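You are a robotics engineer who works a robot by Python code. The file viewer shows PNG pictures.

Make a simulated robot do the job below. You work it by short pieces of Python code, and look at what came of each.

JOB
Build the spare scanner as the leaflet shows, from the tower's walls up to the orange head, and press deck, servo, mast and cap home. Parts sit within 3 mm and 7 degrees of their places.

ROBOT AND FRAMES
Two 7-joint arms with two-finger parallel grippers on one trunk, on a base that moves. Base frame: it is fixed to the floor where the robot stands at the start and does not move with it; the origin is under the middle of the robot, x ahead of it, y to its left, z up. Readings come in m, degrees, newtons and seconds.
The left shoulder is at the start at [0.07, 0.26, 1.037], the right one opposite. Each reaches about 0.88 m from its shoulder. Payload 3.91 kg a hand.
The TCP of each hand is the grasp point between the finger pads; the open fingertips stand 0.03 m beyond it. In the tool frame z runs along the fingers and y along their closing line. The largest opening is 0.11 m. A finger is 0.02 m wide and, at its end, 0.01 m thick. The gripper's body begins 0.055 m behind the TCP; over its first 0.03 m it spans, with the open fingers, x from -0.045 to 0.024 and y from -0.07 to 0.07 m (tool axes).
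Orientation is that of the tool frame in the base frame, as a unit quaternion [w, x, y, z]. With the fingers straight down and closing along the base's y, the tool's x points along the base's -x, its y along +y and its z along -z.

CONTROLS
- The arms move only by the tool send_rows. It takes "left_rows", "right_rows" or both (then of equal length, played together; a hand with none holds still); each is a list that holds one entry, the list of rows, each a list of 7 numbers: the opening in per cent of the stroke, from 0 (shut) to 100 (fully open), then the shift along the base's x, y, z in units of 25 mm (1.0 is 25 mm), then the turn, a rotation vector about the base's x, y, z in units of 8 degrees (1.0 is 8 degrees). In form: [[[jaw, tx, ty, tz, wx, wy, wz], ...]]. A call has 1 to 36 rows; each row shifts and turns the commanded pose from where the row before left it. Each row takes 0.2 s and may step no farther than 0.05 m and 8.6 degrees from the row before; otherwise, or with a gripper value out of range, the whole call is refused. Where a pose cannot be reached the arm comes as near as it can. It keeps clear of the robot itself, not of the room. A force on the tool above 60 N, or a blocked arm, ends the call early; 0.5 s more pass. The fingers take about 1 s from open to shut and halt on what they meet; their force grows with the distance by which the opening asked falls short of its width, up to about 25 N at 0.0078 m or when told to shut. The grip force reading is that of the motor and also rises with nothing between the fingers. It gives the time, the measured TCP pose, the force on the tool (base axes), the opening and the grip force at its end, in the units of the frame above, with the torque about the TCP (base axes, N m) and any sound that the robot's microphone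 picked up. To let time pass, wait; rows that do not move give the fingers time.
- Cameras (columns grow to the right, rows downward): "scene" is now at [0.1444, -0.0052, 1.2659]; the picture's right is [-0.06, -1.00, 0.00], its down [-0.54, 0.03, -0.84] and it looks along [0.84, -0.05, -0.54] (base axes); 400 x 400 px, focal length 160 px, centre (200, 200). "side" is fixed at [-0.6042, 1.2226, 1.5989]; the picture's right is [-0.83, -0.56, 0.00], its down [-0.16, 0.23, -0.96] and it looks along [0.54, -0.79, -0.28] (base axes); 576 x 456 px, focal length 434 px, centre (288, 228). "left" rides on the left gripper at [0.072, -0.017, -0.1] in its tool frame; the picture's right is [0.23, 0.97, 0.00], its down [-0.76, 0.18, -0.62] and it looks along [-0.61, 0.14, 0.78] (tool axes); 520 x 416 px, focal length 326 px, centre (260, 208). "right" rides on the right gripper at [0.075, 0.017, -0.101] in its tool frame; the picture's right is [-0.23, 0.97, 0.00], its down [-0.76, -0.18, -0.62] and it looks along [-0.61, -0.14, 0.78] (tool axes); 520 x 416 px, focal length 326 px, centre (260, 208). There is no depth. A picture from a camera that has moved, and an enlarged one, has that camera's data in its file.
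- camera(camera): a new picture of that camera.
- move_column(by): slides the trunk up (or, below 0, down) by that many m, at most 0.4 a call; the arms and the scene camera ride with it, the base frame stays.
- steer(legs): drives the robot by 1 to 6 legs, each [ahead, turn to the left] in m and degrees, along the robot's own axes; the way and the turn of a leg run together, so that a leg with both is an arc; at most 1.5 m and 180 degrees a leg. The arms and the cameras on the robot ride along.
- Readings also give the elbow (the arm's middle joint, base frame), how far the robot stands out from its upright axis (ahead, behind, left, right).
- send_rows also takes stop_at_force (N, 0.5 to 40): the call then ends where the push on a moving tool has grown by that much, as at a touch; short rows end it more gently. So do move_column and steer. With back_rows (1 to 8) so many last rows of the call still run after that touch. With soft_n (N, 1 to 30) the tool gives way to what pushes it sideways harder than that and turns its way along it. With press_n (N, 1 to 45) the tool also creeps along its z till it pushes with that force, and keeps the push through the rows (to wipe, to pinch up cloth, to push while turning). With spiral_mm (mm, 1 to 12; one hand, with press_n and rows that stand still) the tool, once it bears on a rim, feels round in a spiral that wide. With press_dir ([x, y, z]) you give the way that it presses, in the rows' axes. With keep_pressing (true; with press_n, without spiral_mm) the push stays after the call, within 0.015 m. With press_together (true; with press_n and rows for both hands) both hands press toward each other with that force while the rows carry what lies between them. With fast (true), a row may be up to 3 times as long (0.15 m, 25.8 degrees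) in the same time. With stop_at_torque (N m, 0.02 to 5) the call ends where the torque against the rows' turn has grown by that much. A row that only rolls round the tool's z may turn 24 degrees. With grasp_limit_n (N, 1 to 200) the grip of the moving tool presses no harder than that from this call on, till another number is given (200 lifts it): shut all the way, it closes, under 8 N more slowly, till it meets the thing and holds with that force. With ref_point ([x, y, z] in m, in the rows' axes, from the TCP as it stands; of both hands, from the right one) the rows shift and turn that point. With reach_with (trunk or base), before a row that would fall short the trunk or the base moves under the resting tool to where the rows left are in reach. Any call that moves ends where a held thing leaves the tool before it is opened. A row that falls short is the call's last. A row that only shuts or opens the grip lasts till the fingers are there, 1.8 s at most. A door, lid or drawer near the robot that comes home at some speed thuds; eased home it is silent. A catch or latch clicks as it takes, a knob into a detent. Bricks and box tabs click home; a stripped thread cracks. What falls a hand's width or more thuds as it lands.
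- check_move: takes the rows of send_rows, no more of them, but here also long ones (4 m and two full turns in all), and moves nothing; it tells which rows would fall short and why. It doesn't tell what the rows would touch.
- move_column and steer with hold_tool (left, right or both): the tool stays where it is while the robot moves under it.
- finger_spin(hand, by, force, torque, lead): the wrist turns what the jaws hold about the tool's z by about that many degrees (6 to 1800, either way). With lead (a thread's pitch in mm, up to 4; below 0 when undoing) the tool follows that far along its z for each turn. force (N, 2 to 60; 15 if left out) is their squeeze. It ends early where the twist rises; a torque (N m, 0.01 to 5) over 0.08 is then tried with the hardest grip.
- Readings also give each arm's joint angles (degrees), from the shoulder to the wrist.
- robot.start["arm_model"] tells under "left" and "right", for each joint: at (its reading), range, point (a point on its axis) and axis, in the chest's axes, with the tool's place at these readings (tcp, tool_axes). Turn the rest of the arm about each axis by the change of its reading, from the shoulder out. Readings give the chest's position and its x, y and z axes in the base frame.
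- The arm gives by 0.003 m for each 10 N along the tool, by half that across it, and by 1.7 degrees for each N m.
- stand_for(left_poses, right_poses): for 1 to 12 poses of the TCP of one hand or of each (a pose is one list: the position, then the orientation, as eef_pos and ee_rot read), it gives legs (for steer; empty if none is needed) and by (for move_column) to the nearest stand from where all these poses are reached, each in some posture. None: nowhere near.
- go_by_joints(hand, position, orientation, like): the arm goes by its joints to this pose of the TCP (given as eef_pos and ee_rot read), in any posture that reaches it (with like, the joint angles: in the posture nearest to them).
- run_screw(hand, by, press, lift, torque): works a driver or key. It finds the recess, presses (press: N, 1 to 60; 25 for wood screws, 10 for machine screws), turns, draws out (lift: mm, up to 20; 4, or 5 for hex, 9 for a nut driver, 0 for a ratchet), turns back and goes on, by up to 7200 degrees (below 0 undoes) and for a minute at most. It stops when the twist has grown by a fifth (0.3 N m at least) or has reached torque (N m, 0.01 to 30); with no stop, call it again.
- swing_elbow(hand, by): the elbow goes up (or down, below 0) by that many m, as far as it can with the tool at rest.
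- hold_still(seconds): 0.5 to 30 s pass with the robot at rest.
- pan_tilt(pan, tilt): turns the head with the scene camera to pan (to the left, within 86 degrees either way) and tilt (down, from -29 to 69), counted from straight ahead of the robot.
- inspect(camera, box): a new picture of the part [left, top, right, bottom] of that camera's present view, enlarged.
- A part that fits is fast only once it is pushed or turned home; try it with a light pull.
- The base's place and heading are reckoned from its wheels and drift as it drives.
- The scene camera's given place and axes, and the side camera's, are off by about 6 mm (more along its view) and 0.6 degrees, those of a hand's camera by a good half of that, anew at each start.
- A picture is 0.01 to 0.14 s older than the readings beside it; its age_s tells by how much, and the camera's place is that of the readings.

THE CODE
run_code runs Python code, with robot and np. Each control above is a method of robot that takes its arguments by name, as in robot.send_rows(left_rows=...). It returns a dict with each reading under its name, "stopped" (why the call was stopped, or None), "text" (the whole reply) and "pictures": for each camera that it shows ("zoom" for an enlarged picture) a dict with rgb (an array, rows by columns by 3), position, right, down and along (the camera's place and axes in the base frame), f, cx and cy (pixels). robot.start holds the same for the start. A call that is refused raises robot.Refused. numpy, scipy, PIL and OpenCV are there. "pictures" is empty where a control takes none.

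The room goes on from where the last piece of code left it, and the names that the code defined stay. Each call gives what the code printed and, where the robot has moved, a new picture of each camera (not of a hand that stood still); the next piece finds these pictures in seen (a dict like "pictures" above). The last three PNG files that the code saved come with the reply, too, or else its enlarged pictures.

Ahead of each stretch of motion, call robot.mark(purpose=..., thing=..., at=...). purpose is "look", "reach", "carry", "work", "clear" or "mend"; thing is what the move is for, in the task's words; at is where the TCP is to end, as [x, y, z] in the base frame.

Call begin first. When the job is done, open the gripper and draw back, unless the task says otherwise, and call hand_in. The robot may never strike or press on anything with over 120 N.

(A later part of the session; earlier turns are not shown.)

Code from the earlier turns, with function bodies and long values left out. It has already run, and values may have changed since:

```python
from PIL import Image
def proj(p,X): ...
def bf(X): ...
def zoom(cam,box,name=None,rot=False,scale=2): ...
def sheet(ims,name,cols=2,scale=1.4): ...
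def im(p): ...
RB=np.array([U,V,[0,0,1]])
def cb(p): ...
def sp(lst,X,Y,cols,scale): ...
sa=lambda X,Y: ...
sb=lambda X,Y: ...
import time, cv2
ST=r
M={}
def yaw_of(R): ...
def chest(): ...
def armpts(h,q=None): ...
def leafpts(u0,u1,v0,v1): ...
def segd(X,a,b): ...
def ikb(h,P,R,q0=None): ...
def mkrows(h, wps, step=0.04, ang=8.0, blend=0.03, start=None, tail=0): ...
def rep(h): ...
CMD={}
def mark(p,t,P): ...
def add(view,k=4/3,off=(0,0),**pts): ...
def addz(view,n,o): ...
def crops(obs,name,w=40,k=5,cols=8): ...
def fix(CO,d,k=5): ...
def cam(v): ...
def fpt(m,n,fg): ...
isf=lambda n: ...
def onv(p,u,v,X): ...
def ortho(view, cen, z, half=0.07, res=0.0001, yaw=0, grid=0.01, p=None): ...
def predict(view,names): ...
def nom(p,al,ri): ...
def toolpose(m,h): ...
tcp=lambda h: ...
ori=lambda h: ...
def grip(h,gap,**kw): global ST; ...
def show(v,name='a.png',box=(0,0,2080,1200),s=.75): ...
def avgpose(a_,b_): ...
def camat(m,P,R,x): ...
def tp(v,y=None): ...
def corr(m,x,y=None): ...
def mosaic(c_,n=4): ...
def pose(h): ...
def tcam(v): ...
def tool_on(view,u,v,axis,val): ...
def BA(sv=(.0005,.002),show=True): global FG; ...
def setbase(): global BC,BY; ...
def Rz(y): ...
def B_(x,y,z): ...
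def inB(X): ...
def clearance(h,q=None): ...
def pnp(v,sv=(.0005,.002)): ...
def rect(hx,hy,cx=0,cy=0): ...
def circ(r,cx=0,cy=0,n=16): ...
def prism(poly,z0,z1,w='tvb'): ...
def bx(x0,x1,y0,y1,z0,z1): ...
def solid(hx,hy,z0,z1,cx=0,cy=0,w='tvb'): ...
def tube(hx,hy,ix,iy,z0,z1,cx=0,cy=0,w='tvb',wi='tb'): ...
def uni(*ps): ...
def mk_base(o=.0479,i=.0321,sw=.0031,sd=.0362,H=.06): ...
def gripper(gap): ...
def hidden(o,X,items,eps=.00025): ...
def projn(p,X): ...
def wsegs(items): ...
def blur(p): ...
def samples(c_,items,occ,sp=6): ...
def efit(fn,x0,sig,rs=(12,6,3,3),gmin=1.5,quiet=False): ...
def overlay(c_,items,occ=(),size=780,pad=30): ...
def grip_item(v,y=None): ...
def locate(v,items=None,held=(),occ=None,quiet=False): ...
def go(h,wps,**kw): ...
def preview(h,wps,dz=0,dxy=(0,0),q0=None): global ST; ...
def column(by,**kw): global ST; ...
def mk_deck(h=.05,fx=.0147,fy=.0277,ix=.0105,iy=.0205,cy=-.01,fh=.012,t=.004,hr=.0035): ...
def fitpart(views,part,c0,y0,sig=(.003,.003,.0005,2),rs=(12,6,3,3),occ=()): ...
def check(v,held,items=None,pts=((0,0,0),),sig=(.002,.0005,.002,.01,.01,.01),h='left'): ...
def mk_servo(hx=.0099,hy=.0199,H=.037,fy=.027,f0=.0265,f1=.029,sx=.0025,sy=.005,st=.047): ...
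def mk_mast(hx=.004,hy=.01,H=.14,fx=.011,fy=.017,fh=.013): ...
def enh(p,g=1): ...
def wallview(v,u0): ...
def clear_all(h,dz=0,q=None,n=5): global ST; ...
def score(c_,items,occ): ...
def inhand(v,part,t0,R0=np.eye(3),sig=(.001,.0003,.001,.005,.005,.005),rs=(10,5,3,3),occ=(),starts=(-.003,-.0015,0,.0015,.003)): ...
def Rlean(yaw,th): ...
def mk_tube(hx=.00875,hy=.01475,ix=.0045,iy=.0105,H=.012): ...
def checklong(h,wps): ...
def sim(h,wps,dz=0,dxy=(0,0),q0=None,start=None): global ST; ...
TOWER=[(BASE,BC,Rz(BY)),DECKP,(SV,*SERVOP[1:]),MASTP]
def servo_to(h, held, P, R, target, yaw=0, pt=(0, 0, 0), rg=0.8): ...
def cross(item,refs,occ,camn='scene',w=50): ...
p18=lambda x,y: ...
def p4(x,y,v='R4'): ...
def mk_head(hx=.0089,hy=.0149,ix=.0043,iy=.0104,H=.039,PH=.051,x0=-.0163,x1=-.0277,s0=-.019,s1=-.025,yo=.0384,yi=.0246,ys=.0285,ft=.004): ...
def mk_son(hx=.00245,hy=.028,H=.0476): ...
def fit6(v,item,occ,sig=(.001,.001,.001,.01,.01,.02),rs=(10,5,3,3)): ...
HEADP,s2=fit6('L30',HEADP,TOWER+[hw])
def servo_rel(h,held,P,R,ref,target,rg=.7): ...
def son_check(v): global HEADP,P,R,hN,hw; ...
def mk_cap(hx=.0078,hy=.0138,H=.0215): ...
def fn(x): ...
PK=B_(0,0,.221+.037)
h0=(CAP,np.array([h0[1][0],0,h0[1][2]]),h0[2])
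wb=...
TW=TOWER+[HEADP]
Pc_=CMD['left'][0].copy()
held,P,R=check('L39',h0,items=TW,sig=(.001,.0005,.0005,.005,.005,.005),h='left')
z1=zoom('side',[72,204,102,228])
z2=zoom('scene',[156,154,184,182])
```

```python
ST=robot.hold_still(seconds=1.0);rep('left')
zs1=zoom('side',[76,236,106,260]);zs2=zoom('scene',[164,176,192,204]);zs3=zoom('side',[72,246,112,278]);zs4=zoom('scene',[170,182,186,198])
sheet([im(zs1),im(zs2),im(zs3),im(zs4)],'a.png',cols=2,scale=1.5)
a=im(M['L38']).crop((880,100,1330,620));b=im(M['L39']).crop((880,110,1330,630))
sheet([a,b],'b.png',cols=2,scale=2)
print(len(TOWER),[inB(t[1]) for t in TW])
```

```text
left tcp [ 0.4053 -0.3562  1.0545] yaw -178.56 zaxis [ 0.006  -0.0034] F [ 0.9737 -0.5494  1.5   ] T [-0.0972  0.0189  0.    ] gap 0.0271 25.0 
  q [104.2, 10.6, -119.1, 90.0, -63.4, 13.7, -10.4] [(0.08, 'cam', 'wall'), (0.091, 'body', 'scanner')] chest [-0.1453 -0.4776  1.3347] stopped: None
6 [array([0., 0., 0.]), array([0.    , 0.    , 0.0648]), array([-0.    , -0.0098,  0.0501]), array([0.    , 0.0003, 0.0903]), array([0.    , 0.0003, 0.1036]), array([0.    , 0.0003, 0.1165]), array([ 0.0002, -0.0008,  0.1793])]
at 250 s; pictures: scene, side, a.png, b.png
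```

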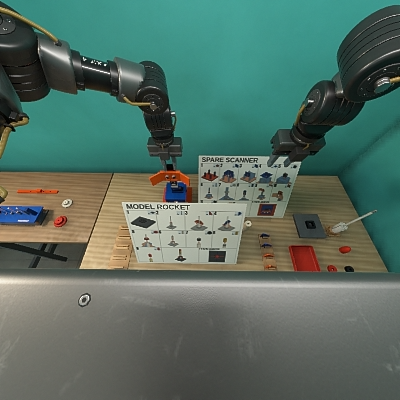

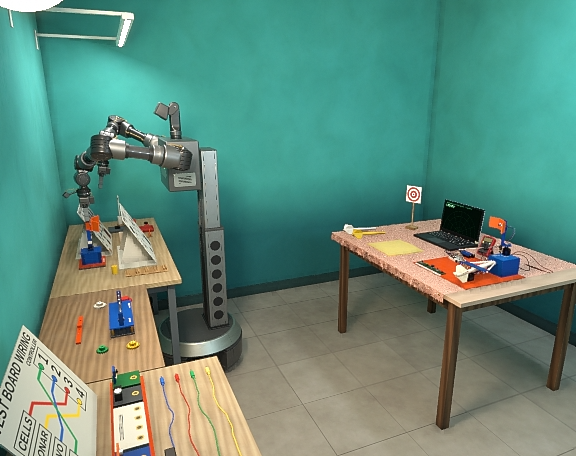

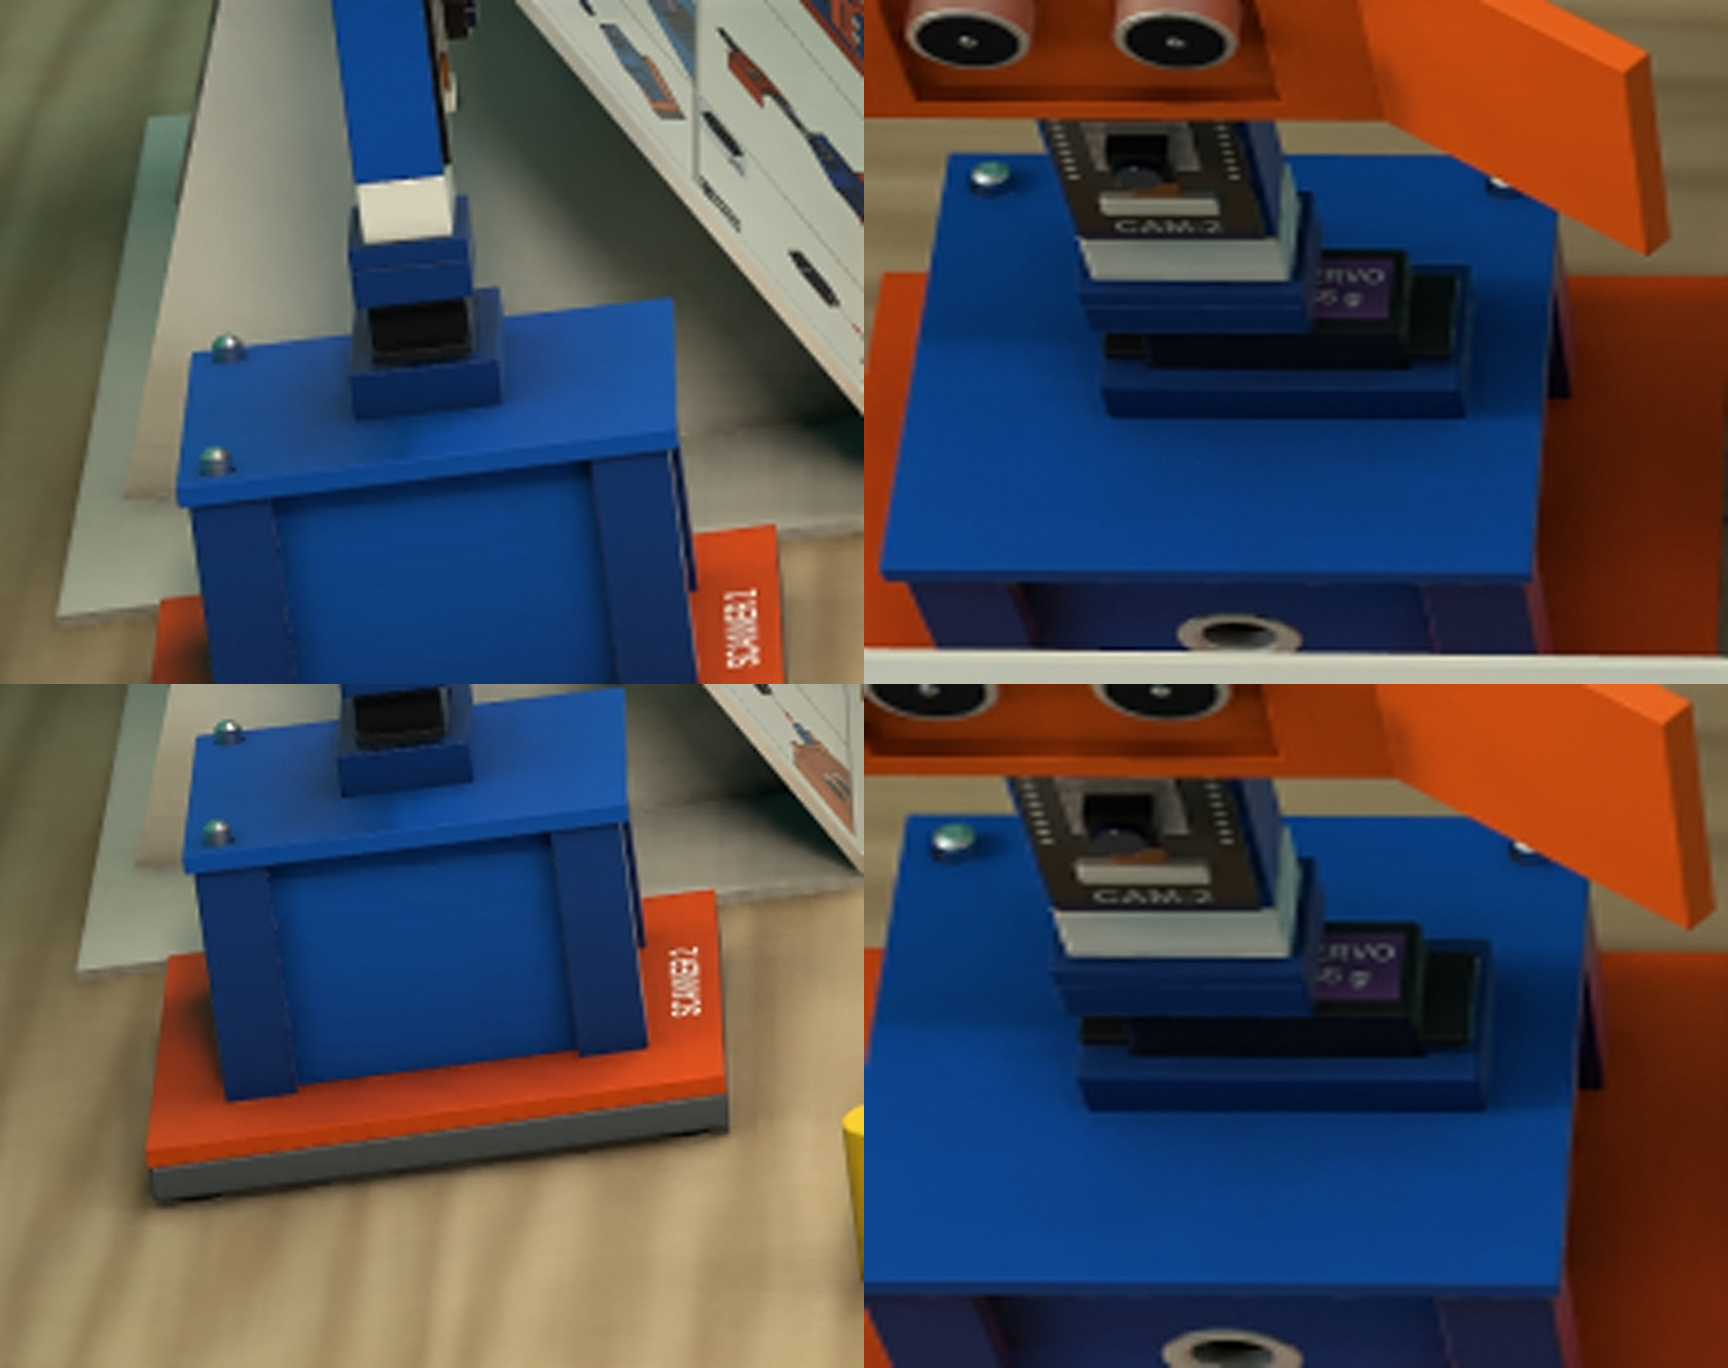

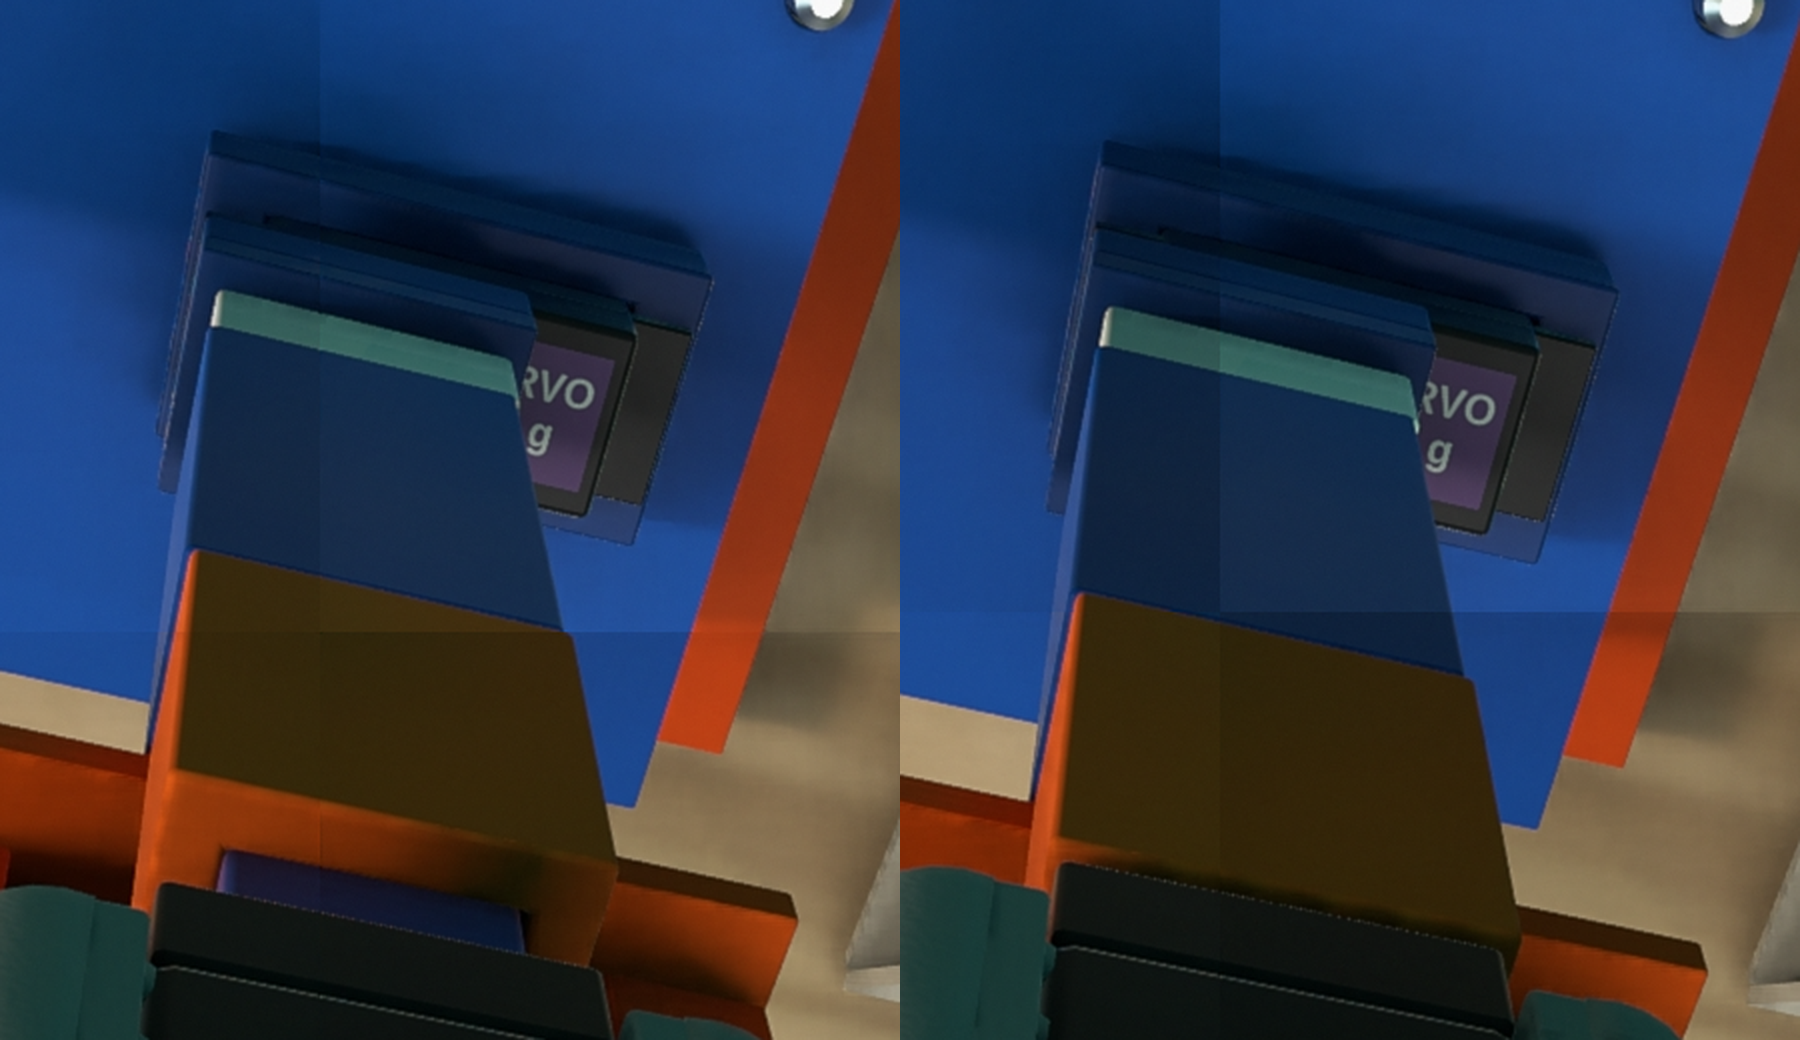

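```python
BX=[('side',[72,204,102,228]),('side',[76,236,106,260]),('scene',[156,154,184,182]),('scene',[164,176,192,204])]
def snaps(): return [zoom(c,b) for c,b in BX]
def diffs(A,B,name='b.png'):
    out=[]
    for a,b in zip(A,B):
        a_=a['rgb'].astype(float);b_=b['rgb'].astype(float);b_=b_*a_.mean()/b_.mean()
        out.append(Image.fromarray(np.clip(128+2*(b_-a_),0,255).astype(np.uint8)))
    sheet(out,name,cols=2,scale=1.4)
SA=snaps()
P0=CMD['left'][0].copy();print(P0,tcp('left'))
mark('work','cap',P0+[0,0,.002])
go('left',[(P0+[0,0,.002],None,None)],step=.001,tail=3)
SB=snaps();sheet([im(z) for z in SB],'a.png',cols=2,scale=1.4);diffs(SA,SB)
```

```text
[ 0.4063 -0.3574  1.0539] [ 0.4053 -0.3562  1.0545]
left tcp [ 0.4045 -0.3569  1.0555] yaw -178.62 zaxis [ 0.0042 -0.0002] F [ 1.1974 -0.8811 -1.2   ] T [-0.0108 -0.0555  0.01  ] gap 0.0271 24.8 
  q [104.3, 10.6, -119.0, 90.3, -63.5, 13.6, -10.2] [(0.082, 'cam', 'wall'), (0.091, 'body', 'scanner')] chest [-0.1456 -0.4775  1.3343] stopped: None
  >> ["left joints allow a turn about the tool's z of: [170.0, -190.0]"]
  err [-0.0018  0.0005 -0.0004]
at 251 s; pictures: scene, side, a.png, b.png
```

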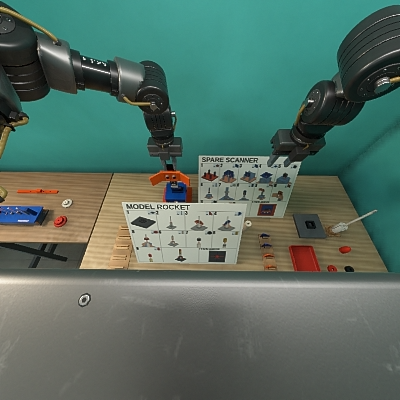

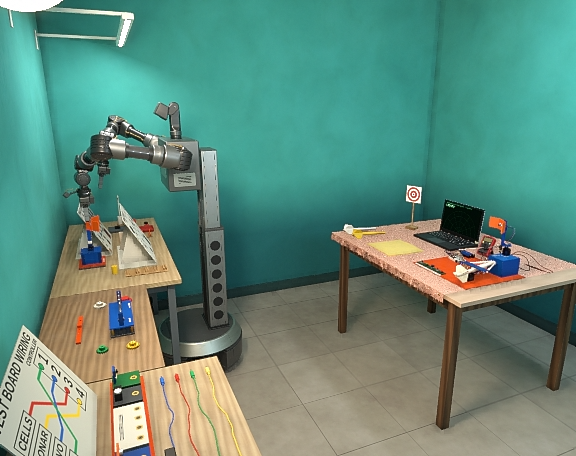

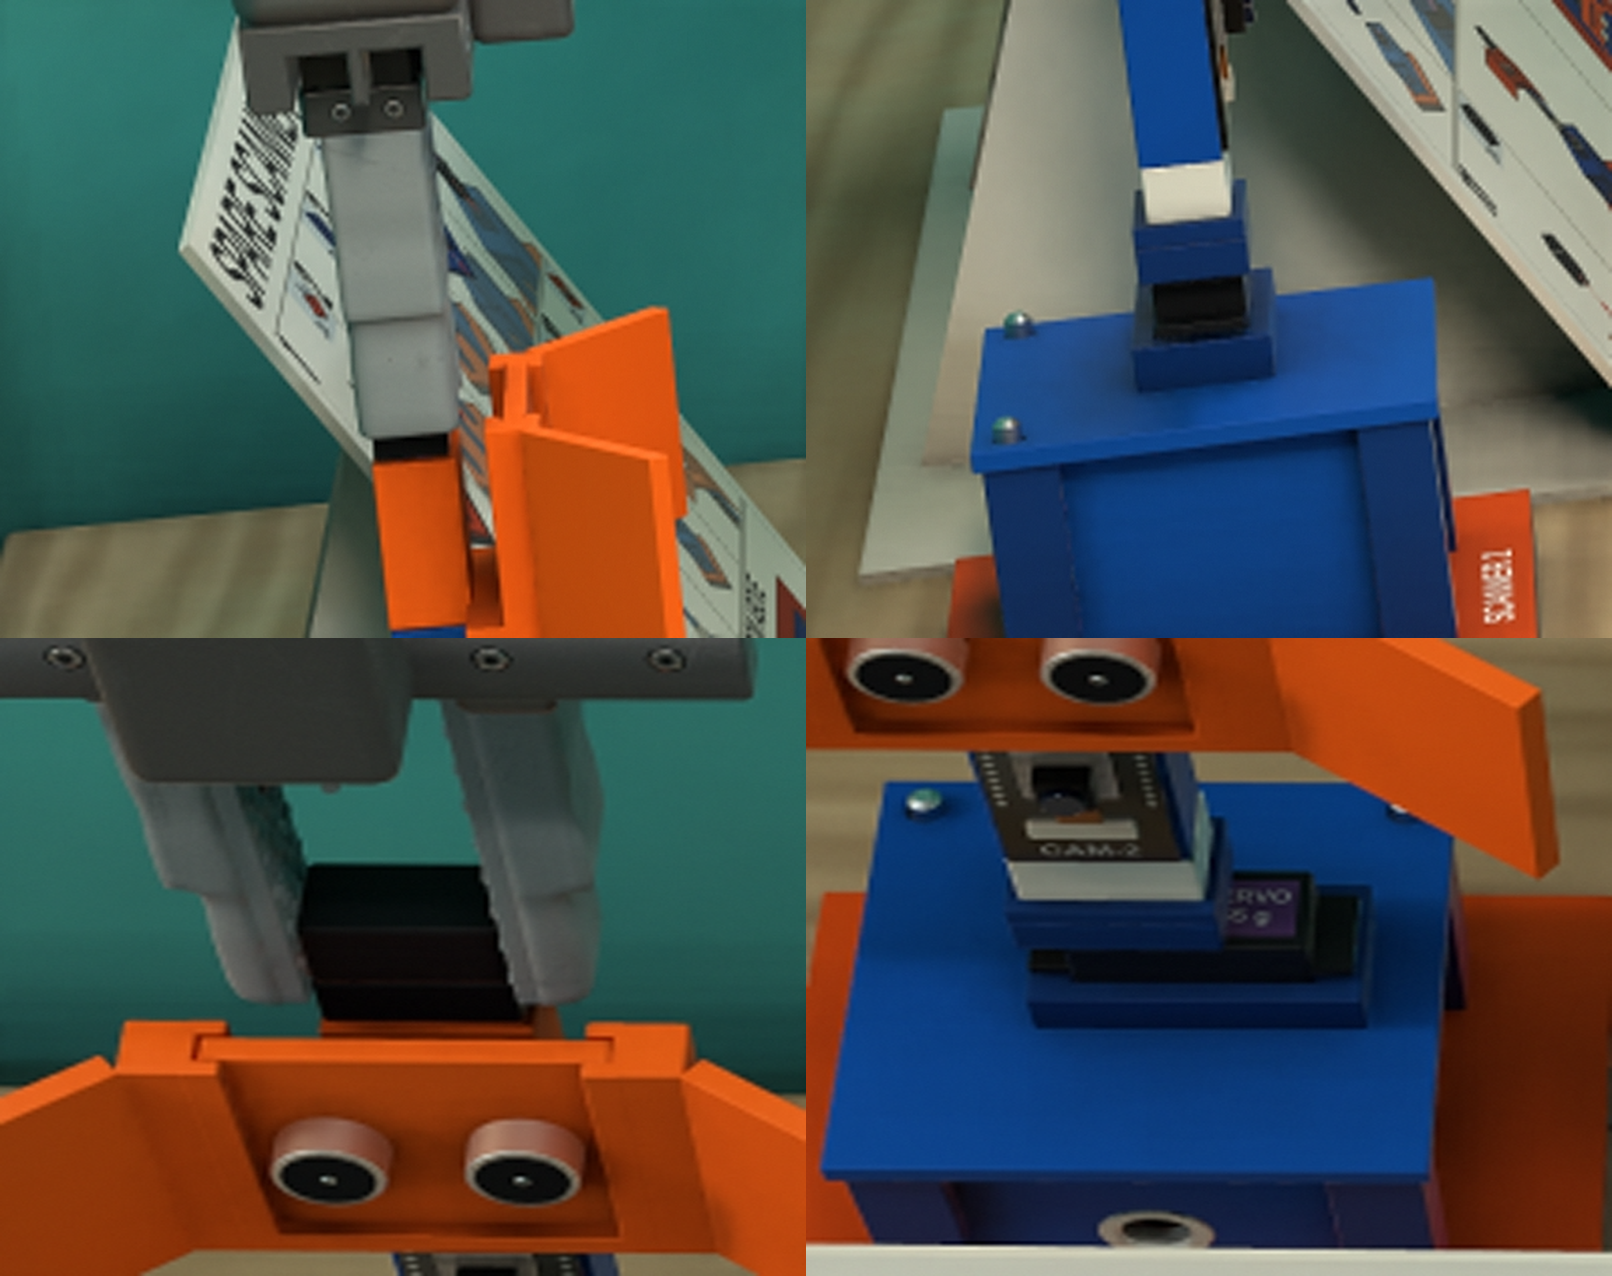

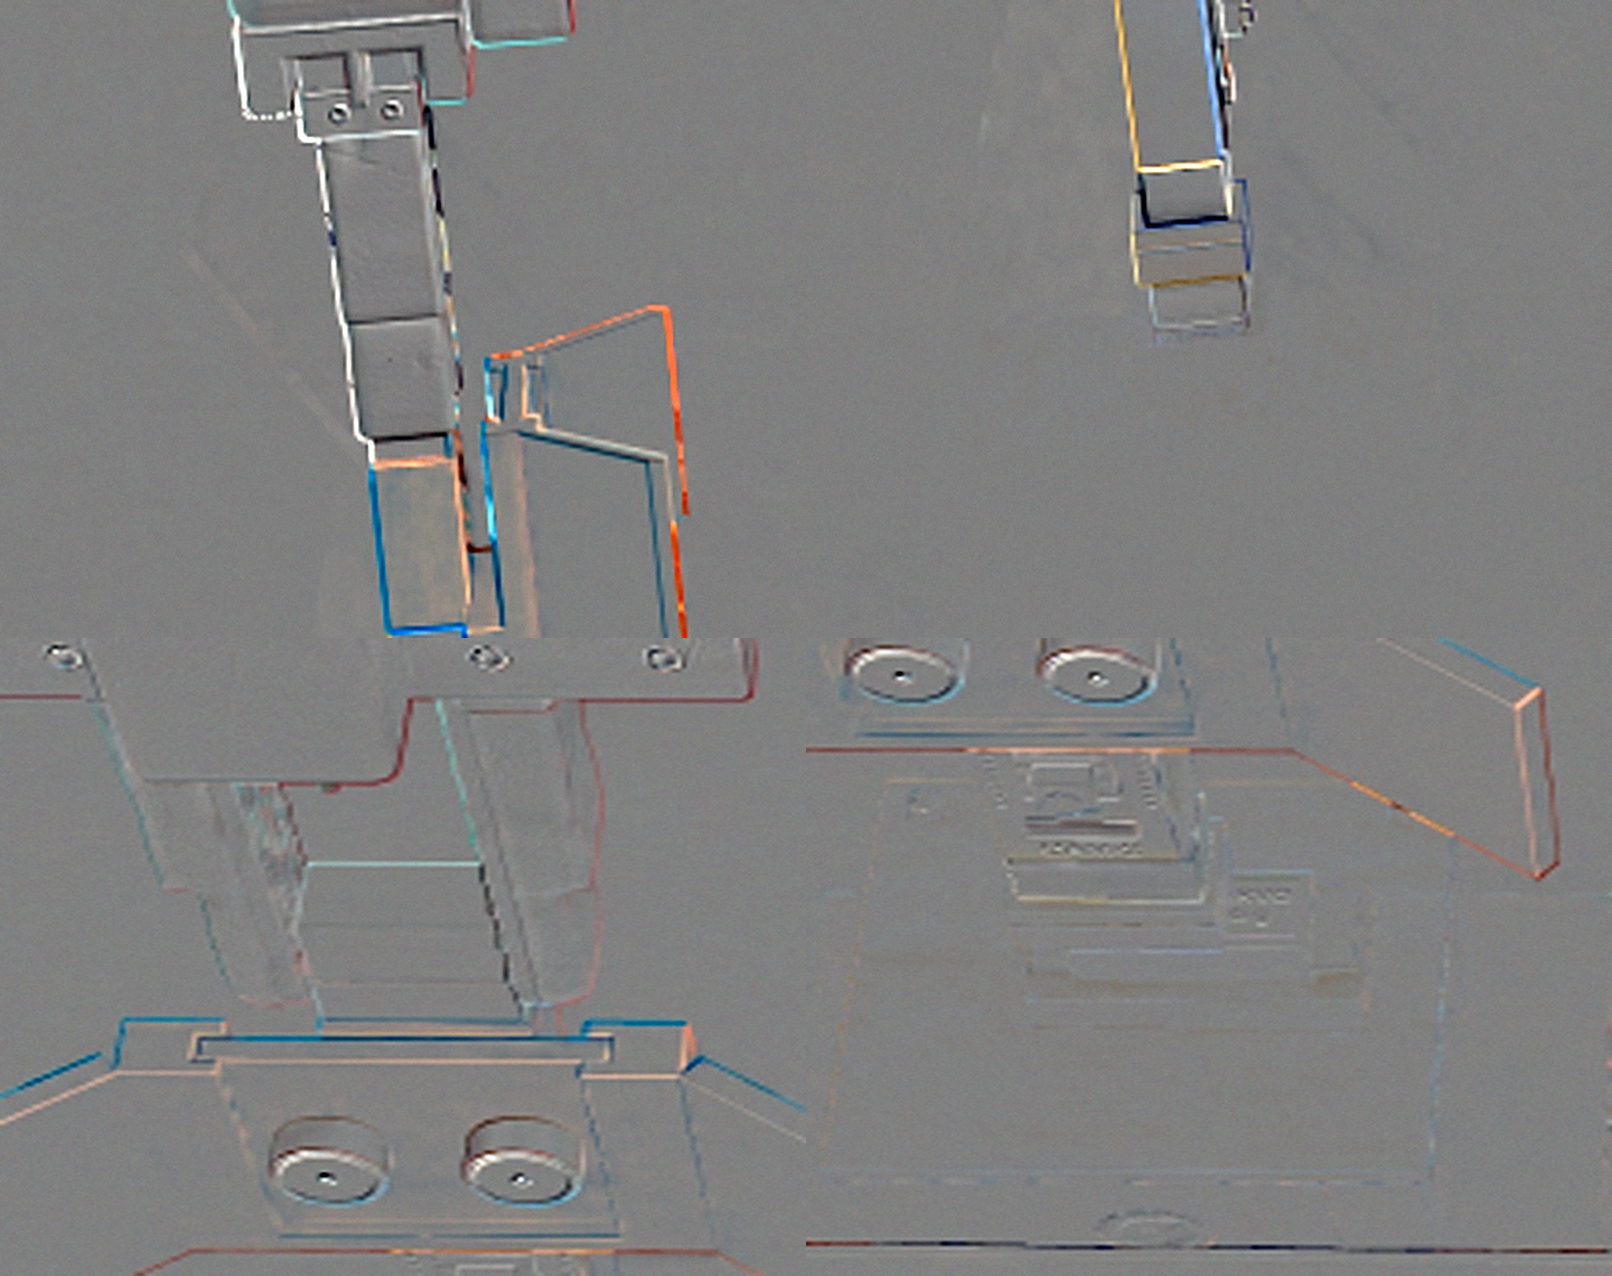

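```python
def shift2(a,b,box):
    x0,y0,x1,y1=[int(round(t)) for t in box]
    f=lambda z:cv2.GaussianBlur((z['rgb'][...,0].astype('f4')-z['rgb'][...,2].astype('f4')),(0,0),1.2)
    A,Bm=f(a),f(b);r=cv2.matchTemplate(Bm,A[y0:y1,x0:x1],cv2.TM_CCOEFF_NORMED);j,i=np.unravel_index(r.argmax(),r.shape)
    i=min(max(i,1),r.shape[1]-2);j=min(max(j,1),r.shape[0]-2)
    dx=.5*(r[j,i-1]-r[j,i+1])/(r[j,i-1]-2*r[j,i]+r[j,i+1]);dy=.5*(r[j-1,i]-r[j+1,i])/(r[j-1,i]-2*r[j,i]+r[j+1,i])
    return np.array([i+dx-x0,j+dy-y0]),r.max()
def jac(z,P):
    c=cb(z);p0=np.array(proj(c,P)).ravel();return np.stack([(np.array(proj(c,P+e*1e-3)).ravel()-p0) for e in np.eye(3)],1)
def headoff(S):
    # head's offset in mm from where it stood before the pop
    h0_,w0=SA[0]['rgb'].shape[:2];h2,w2=SA[2]['rgb'].shape[:2]
    d1,r1=shift2(SA[0],S[0],(w0*.59,h0_*.45,w0*.88,h0_*.85));d2,r2=shift2(SA[2],S[2],(w2*.25,h2*.68,w2*.8,h2*.95))
    h3,w3=SA[3]['rgb'].shape[:2];d3,r3=shift2(SA[3],S[3],(w3*.55,h3*.68,w3*.9,h3*.92))
    Ph=B_(-.025,0,.215);J=np.r_[jac(SA[0],Ph),jac(SA[2],Ph)];x,res,*_=np.linalg.lstsq(J,np.r_[d1,d2-d3],rcond=None)
    x=x+[-.7,.9,0];print('head off mm',np.round(x,2),'corr %.2f %.2f %.2f'%(r1,r2,r3),'res',np.round(res,2));return x
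x=headoff(SB)
mark('mend','servo',P0+[0,0,.009])
go('left',[(P0+[.0008,-.0003,.009],None,None)],step=.003,tail=3)
SC=snaps();x=headoff(SC);sheet([im(z) for z in SC],'a.png',cols=2,scale=1.4)
```

```text
head off mm [-1.32  0.64  0.38] corr 1.00 1.00 1.00 res [0.04]
left tcp [ 0.406  -0.3575  1.0629] yaw -178.65 zaxis [ 0.003  -0.0006] F [-0.6922 -0.2256 -2.1   ] T [-0.0002  0.0361  0.01  ] gap 0.0271 24.8 
  q [105.0, 10.5, -118.7, 90.0, -64.0, 14.6, -10.4] [(0.08, 'cam', 'wall'), (0.096, 'body', 'scanner')] chest [-0.1456 -0.4776  1.3343] stopped: None
  >> ["left joints allow a turn about the tool's z of: [170.0, -190.0]"]
  err [-0.0011  0.0002  0.0001]
head off mm [-0.23  0.45  8.06] corr 0.99 0.99 1.00 res [0.15]
at 253 s; pictures: scene, left, side, a.png
```

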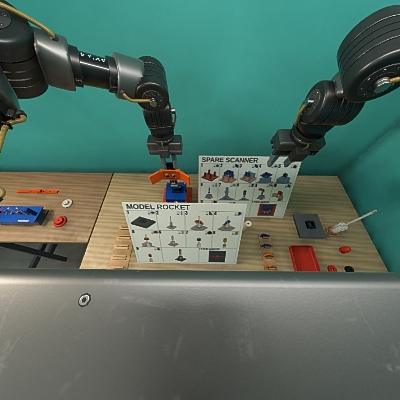

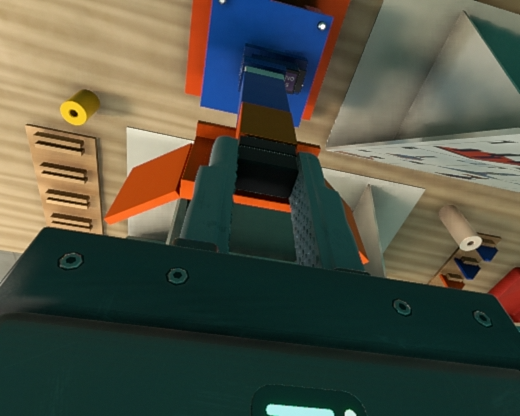

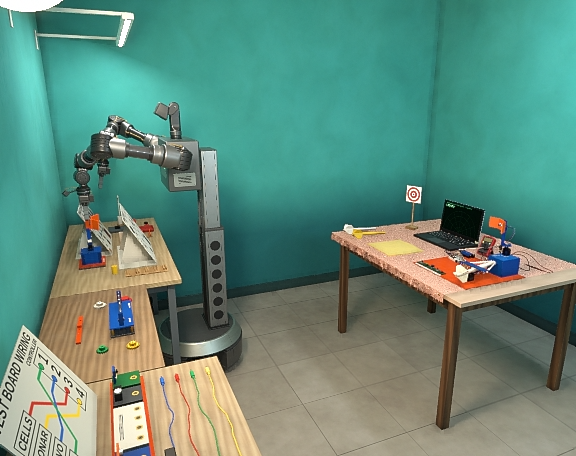

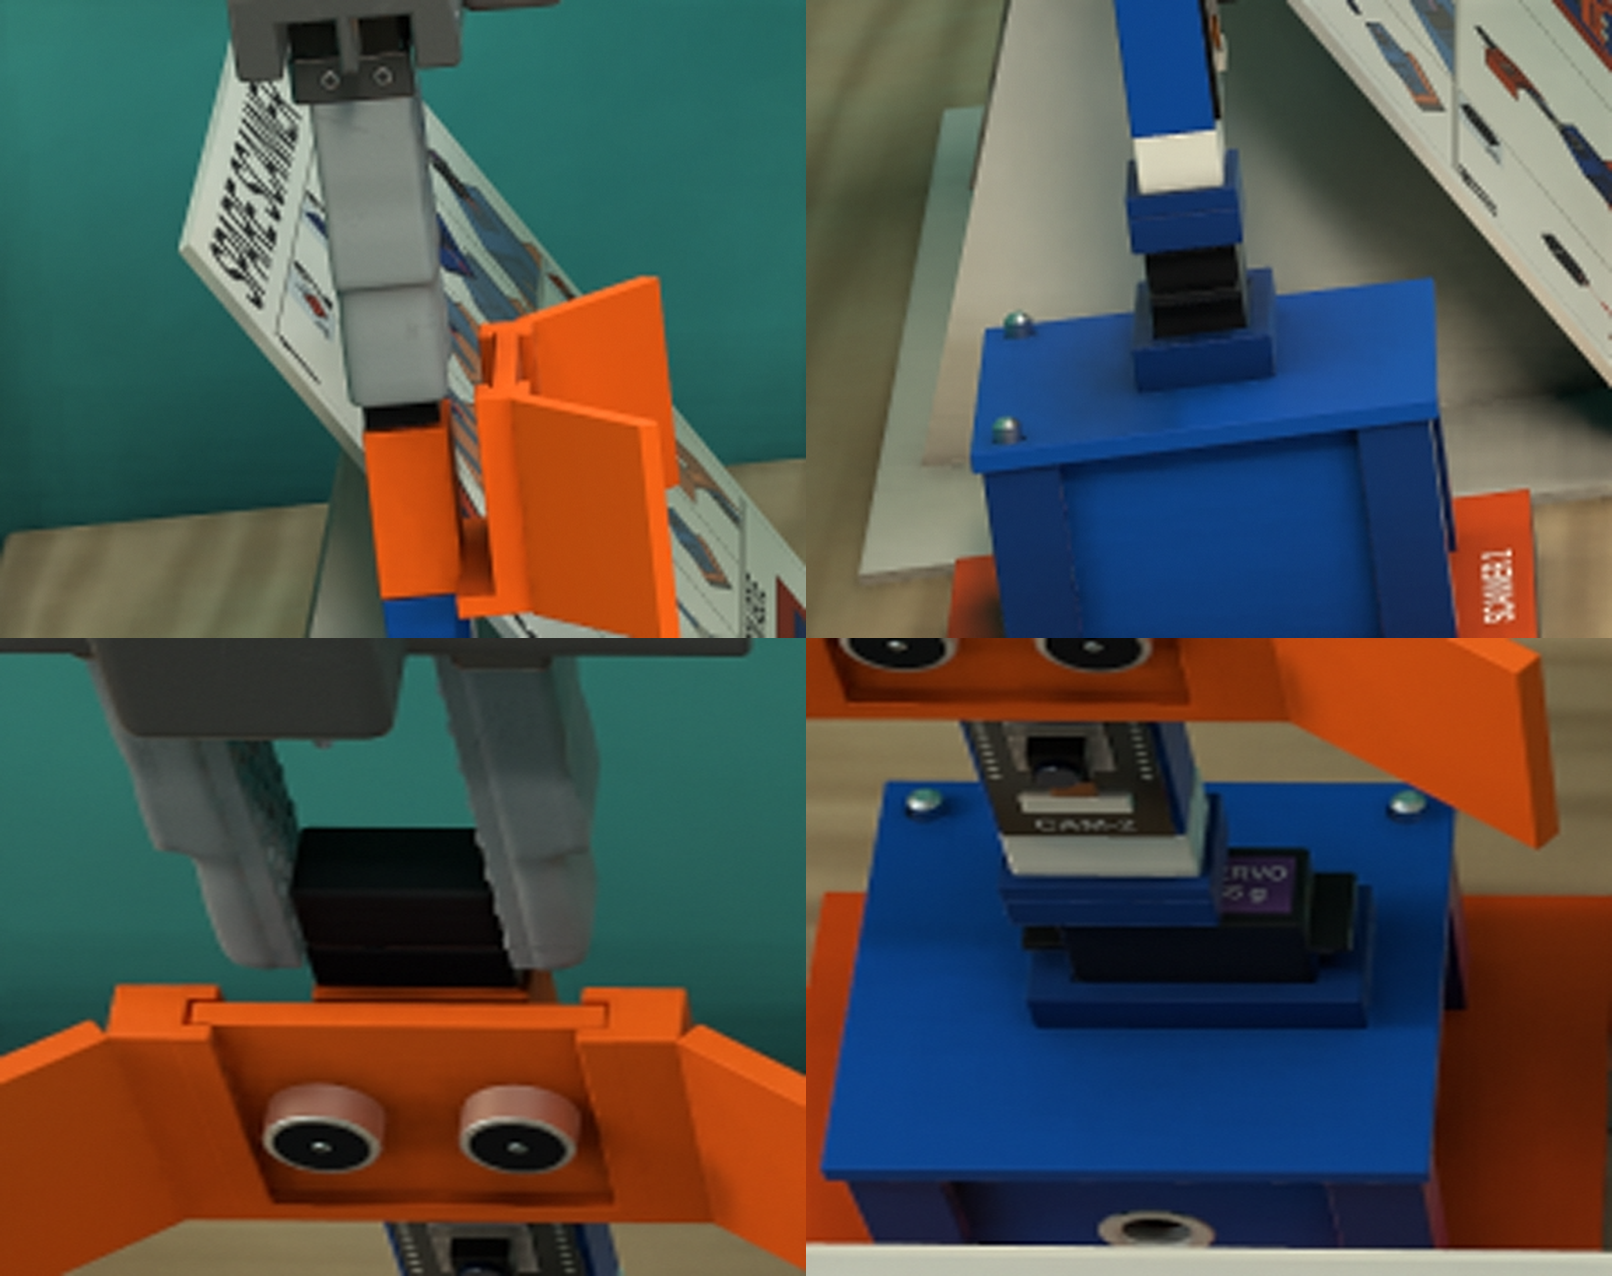

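```python
def heard(): return [l for l in ST['text'].split('\n') if l.startswith('heard')]
def F_(): return RB@np.array(ST['left_contact_force'])
Q0=CMD['left'][0]+[.0001,-.0003,-.0085]
mark('mend','servo',Q0)
go('left',[(Q0,None,None)],step=.002,tail=3);x=headoff(snaps())
for k in range(5):
    if heard() or np.linalg.norm(F_()[:2])>3.5 or np.linalg.norm(x[:2])>1.0: break
    go('left',[(CMD['left'][0]+[0,0,-.001],None,None)],step=.001,tail=3);x=headoff(snaps())
print(CMD['left'][0]-Q0)
SD=snaps();sheet([im(z) for z in SD],'a.png',cols=2,scale=1.4)
```

```text
left tcp [ 0.4049 -0.3579  1.0545] yaw -178.64 zaxis [ 0.0029 -0.0009] F [ 0.1118 -0.1658 -0.5   ] T [0.0027 0.0139 0.01  ] gap 0.0271 24.9 
  q [104.2, 10.4, -119.0, 89.8, -63.6, 13.7, -10.4] [(0.081, 'cam', 'wall'), (0.09, 'body', 'scanner')] chest [-0.1457 -0.4775  1.3343] stopped: None
  >> ["left joints allow a turn about the tool's z of: [170.0, -190.0]"]
  err [-0.0023  0.0001  0.0002]
head off mm [-0.6  -0.16 -0.07] corr 1.00 1.00 1.00 res [0.05]
left tcp [ 0.4051 -0.358   1.0544] yaw -178.64 zaxis [ 0.0027 -0.0008] F [1.2185 0.3394 0.3   ] T [-0.0029  0.0222  0.03  ] gap 0.0271 24.4 
  q [104.1, 10.3, -119.0, 89.7, -63.6, 13.8, -10.5] [(0.081, 'cam', 'wall'), (0.089, 'body', 'scanner')] chest [-0.1458 -0.4776  1.3343] stopped: None
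  >> ["left joints allow a turn about the tool's z of: [170.0, -190.0]"]
  err [-0.0021 -0.      0.0011]
head off mm [-0.48 -0.28 -0.13] corr 1.00 1.00 1.00 res [0.05]
left tcp [ 0.405  -0.3576  1.0543] yaw -178.64 zaxis [ 0.0038 -0.0018] F [ 0.0559 -0.0829  2.6   ] T [-0.0029  0.0222 -0.03  ] gap 0.0271 24.7 
  q [104.1, 10.4, -119.0, 89.7, -63.6, 13.7, -10.5] [(0.08, 'cam', 'wall'), (0.089, 'body', 'scanner')] chest [-0.145 -0.478  1.334] stopped: None
  >> ["left joints allow a turn about the tool's z of: [170.0, -190.0]"]
  err [-0.0022  0.0004  0.0019]
head off mm [-0.54 -0.   -0.23] corr 1.00 1.00 1.00 res [0.]
left tcp [ 0.4048 -0.3582  1.054 ] yaw -178.63 zaxis [ 0.0049 -0.0009] F [1.0488 0.9487 6.    ] T [0.011  0.0195 0.    ] gap 0.0271 25.1 
  q [104.0, 10.4, -119.0, 89.6, -63.6, 13.6, -10.5] [(0.08, 'cam', 'wall'), (0.089, 'body', 'scanner')] chest [-0.1452 -0.4778  1.334 ] stopped: None
  >> ["left joints allow a turn about the tool's z of: [170.0, -190.0]"]
  err [-0.0024 -0.0002  0.0026]
head off mm [-0.53  0.07 -1.26] corr 1.00 1.00 1.00 res [0.07]
left tcp [ 0.4049 -0.3582  1.054 ] yaw -178.64 zaxis [ 0.0046 -0.0011] F [1.6812 1.9783 5.5   ] T [0.0332 0.0224 0.03  ] gap 0.0271 25.4 
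  q [104.0, 10.4, -119.0, 89.6, -63.6, 13.7, -10.6] [(0.08, 'cam', 'wall'), (0.089, 'body', 'scanner')] chest [-0.1452 -0.4778  1.334 ] stopped: None
  >> ["left joints allow a turn about the tool's z of: [170.0, -190.0]"]
  err [-0.0024 -0.0002  0.0036]
head off mm [-0.44  0.11 -1.2 ] corr 1.00 1.00 1.00 res [0.06]
left tcp [ 0.4047 -0.3583  1.054 ] yaw -178.64 zaxis [ 0.005  -0.0009] F [0.3586 0.3625 8.6   ] T [0.0083 0.0056 0.04  ] gap 0.0271 24.9 
  q [103.9, 10.3, -119.0, 89.6, -63.6, 13.6, -10.6] [(0.08, 'cam', 'wall'), (0.088, 'body', 'scanner')] chest [-0.1455 -0.4778  1.334 ] stopped: None
  >> ["left joints allow a turn about the tool's z of: [170.0, -190.0]"]
  err [-0.0025 -0.0003  0.0046]
head off mm [-0.55 -0.09 -1.3 ] corr 1.00 1.00 1.00 res [0.1]
[ 0.     0.    -0.005]
at 259 s; pictures: scene, left, side, a.png
```

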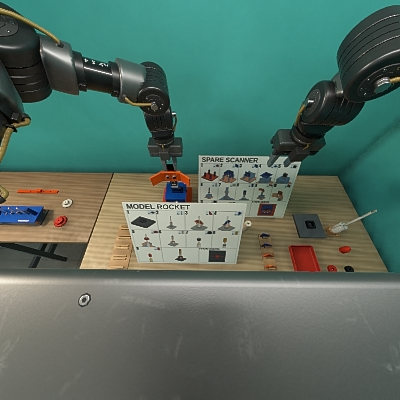

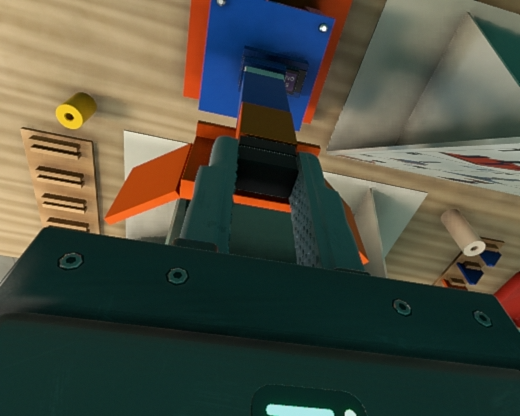

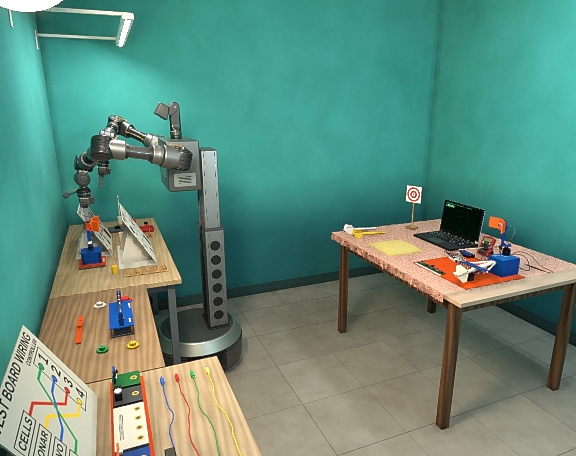

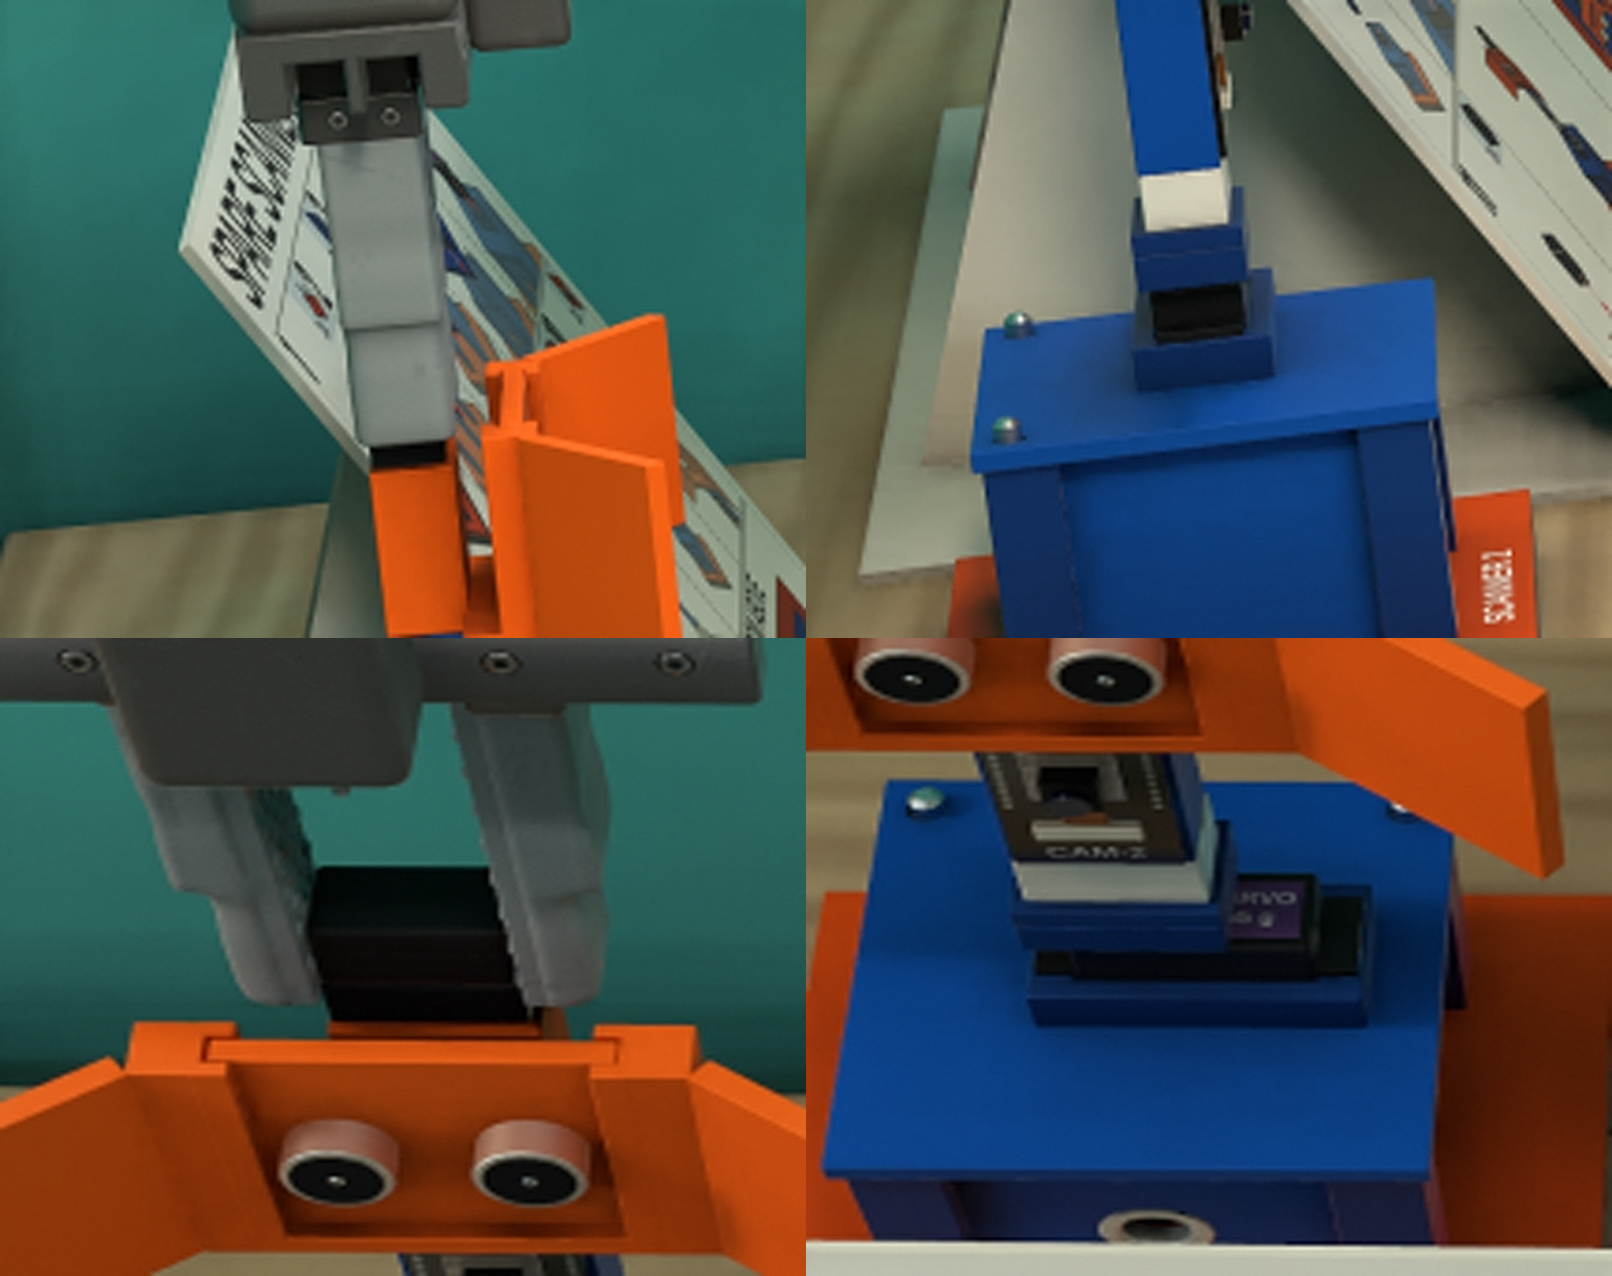

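```python
for k in range(4):
    if heard() or np.linalg.norm(F_()[:2])>3.5 or np.linalg.norm(x[:2])>1.0 or F_()[2]>15: break
    go('left',[(CMD['left'][0]+[0,0,-.001],None,None)],step=.001,tail=3);x=headoff(snaps())
print(CMD['left'][0]-Q0)
SE=snaps();sheet([im(z) for z in SE],'a.png',cols=2,scale=1.4);diffs(SD,SE)
```

```text
left tcp [ 0.4036 -0.3585  1.0524] yaw -178.60 zaxis [0.0073 0.0006] F [ 0.3007  0.806  10.2   ] T [ 0.0278 -0.0054  0.01  ] gap 0.0271 24.8 
  q [103.9, 10.4, -119.0, 89.8, -63.6, 13.3, -10.3] [(0.081, 'cam', 'wall'), (0.088, 'body', 'scanner')] chest [-0.1456 -0.4778  1.334 ] stopped: None
  >> ["left joints allow a turn about the tool's z of: [170.0, -190.0]"]
  err [-0.0036 -0.0005  0.004 ]
head off mm [-1.08 -0.17 -1.49] corr 1.00 1.00 1.00 res [0.25]
[ 0.     0.    -0.006]
at 260 s; pictures: scene, side, a.png, b.png
```

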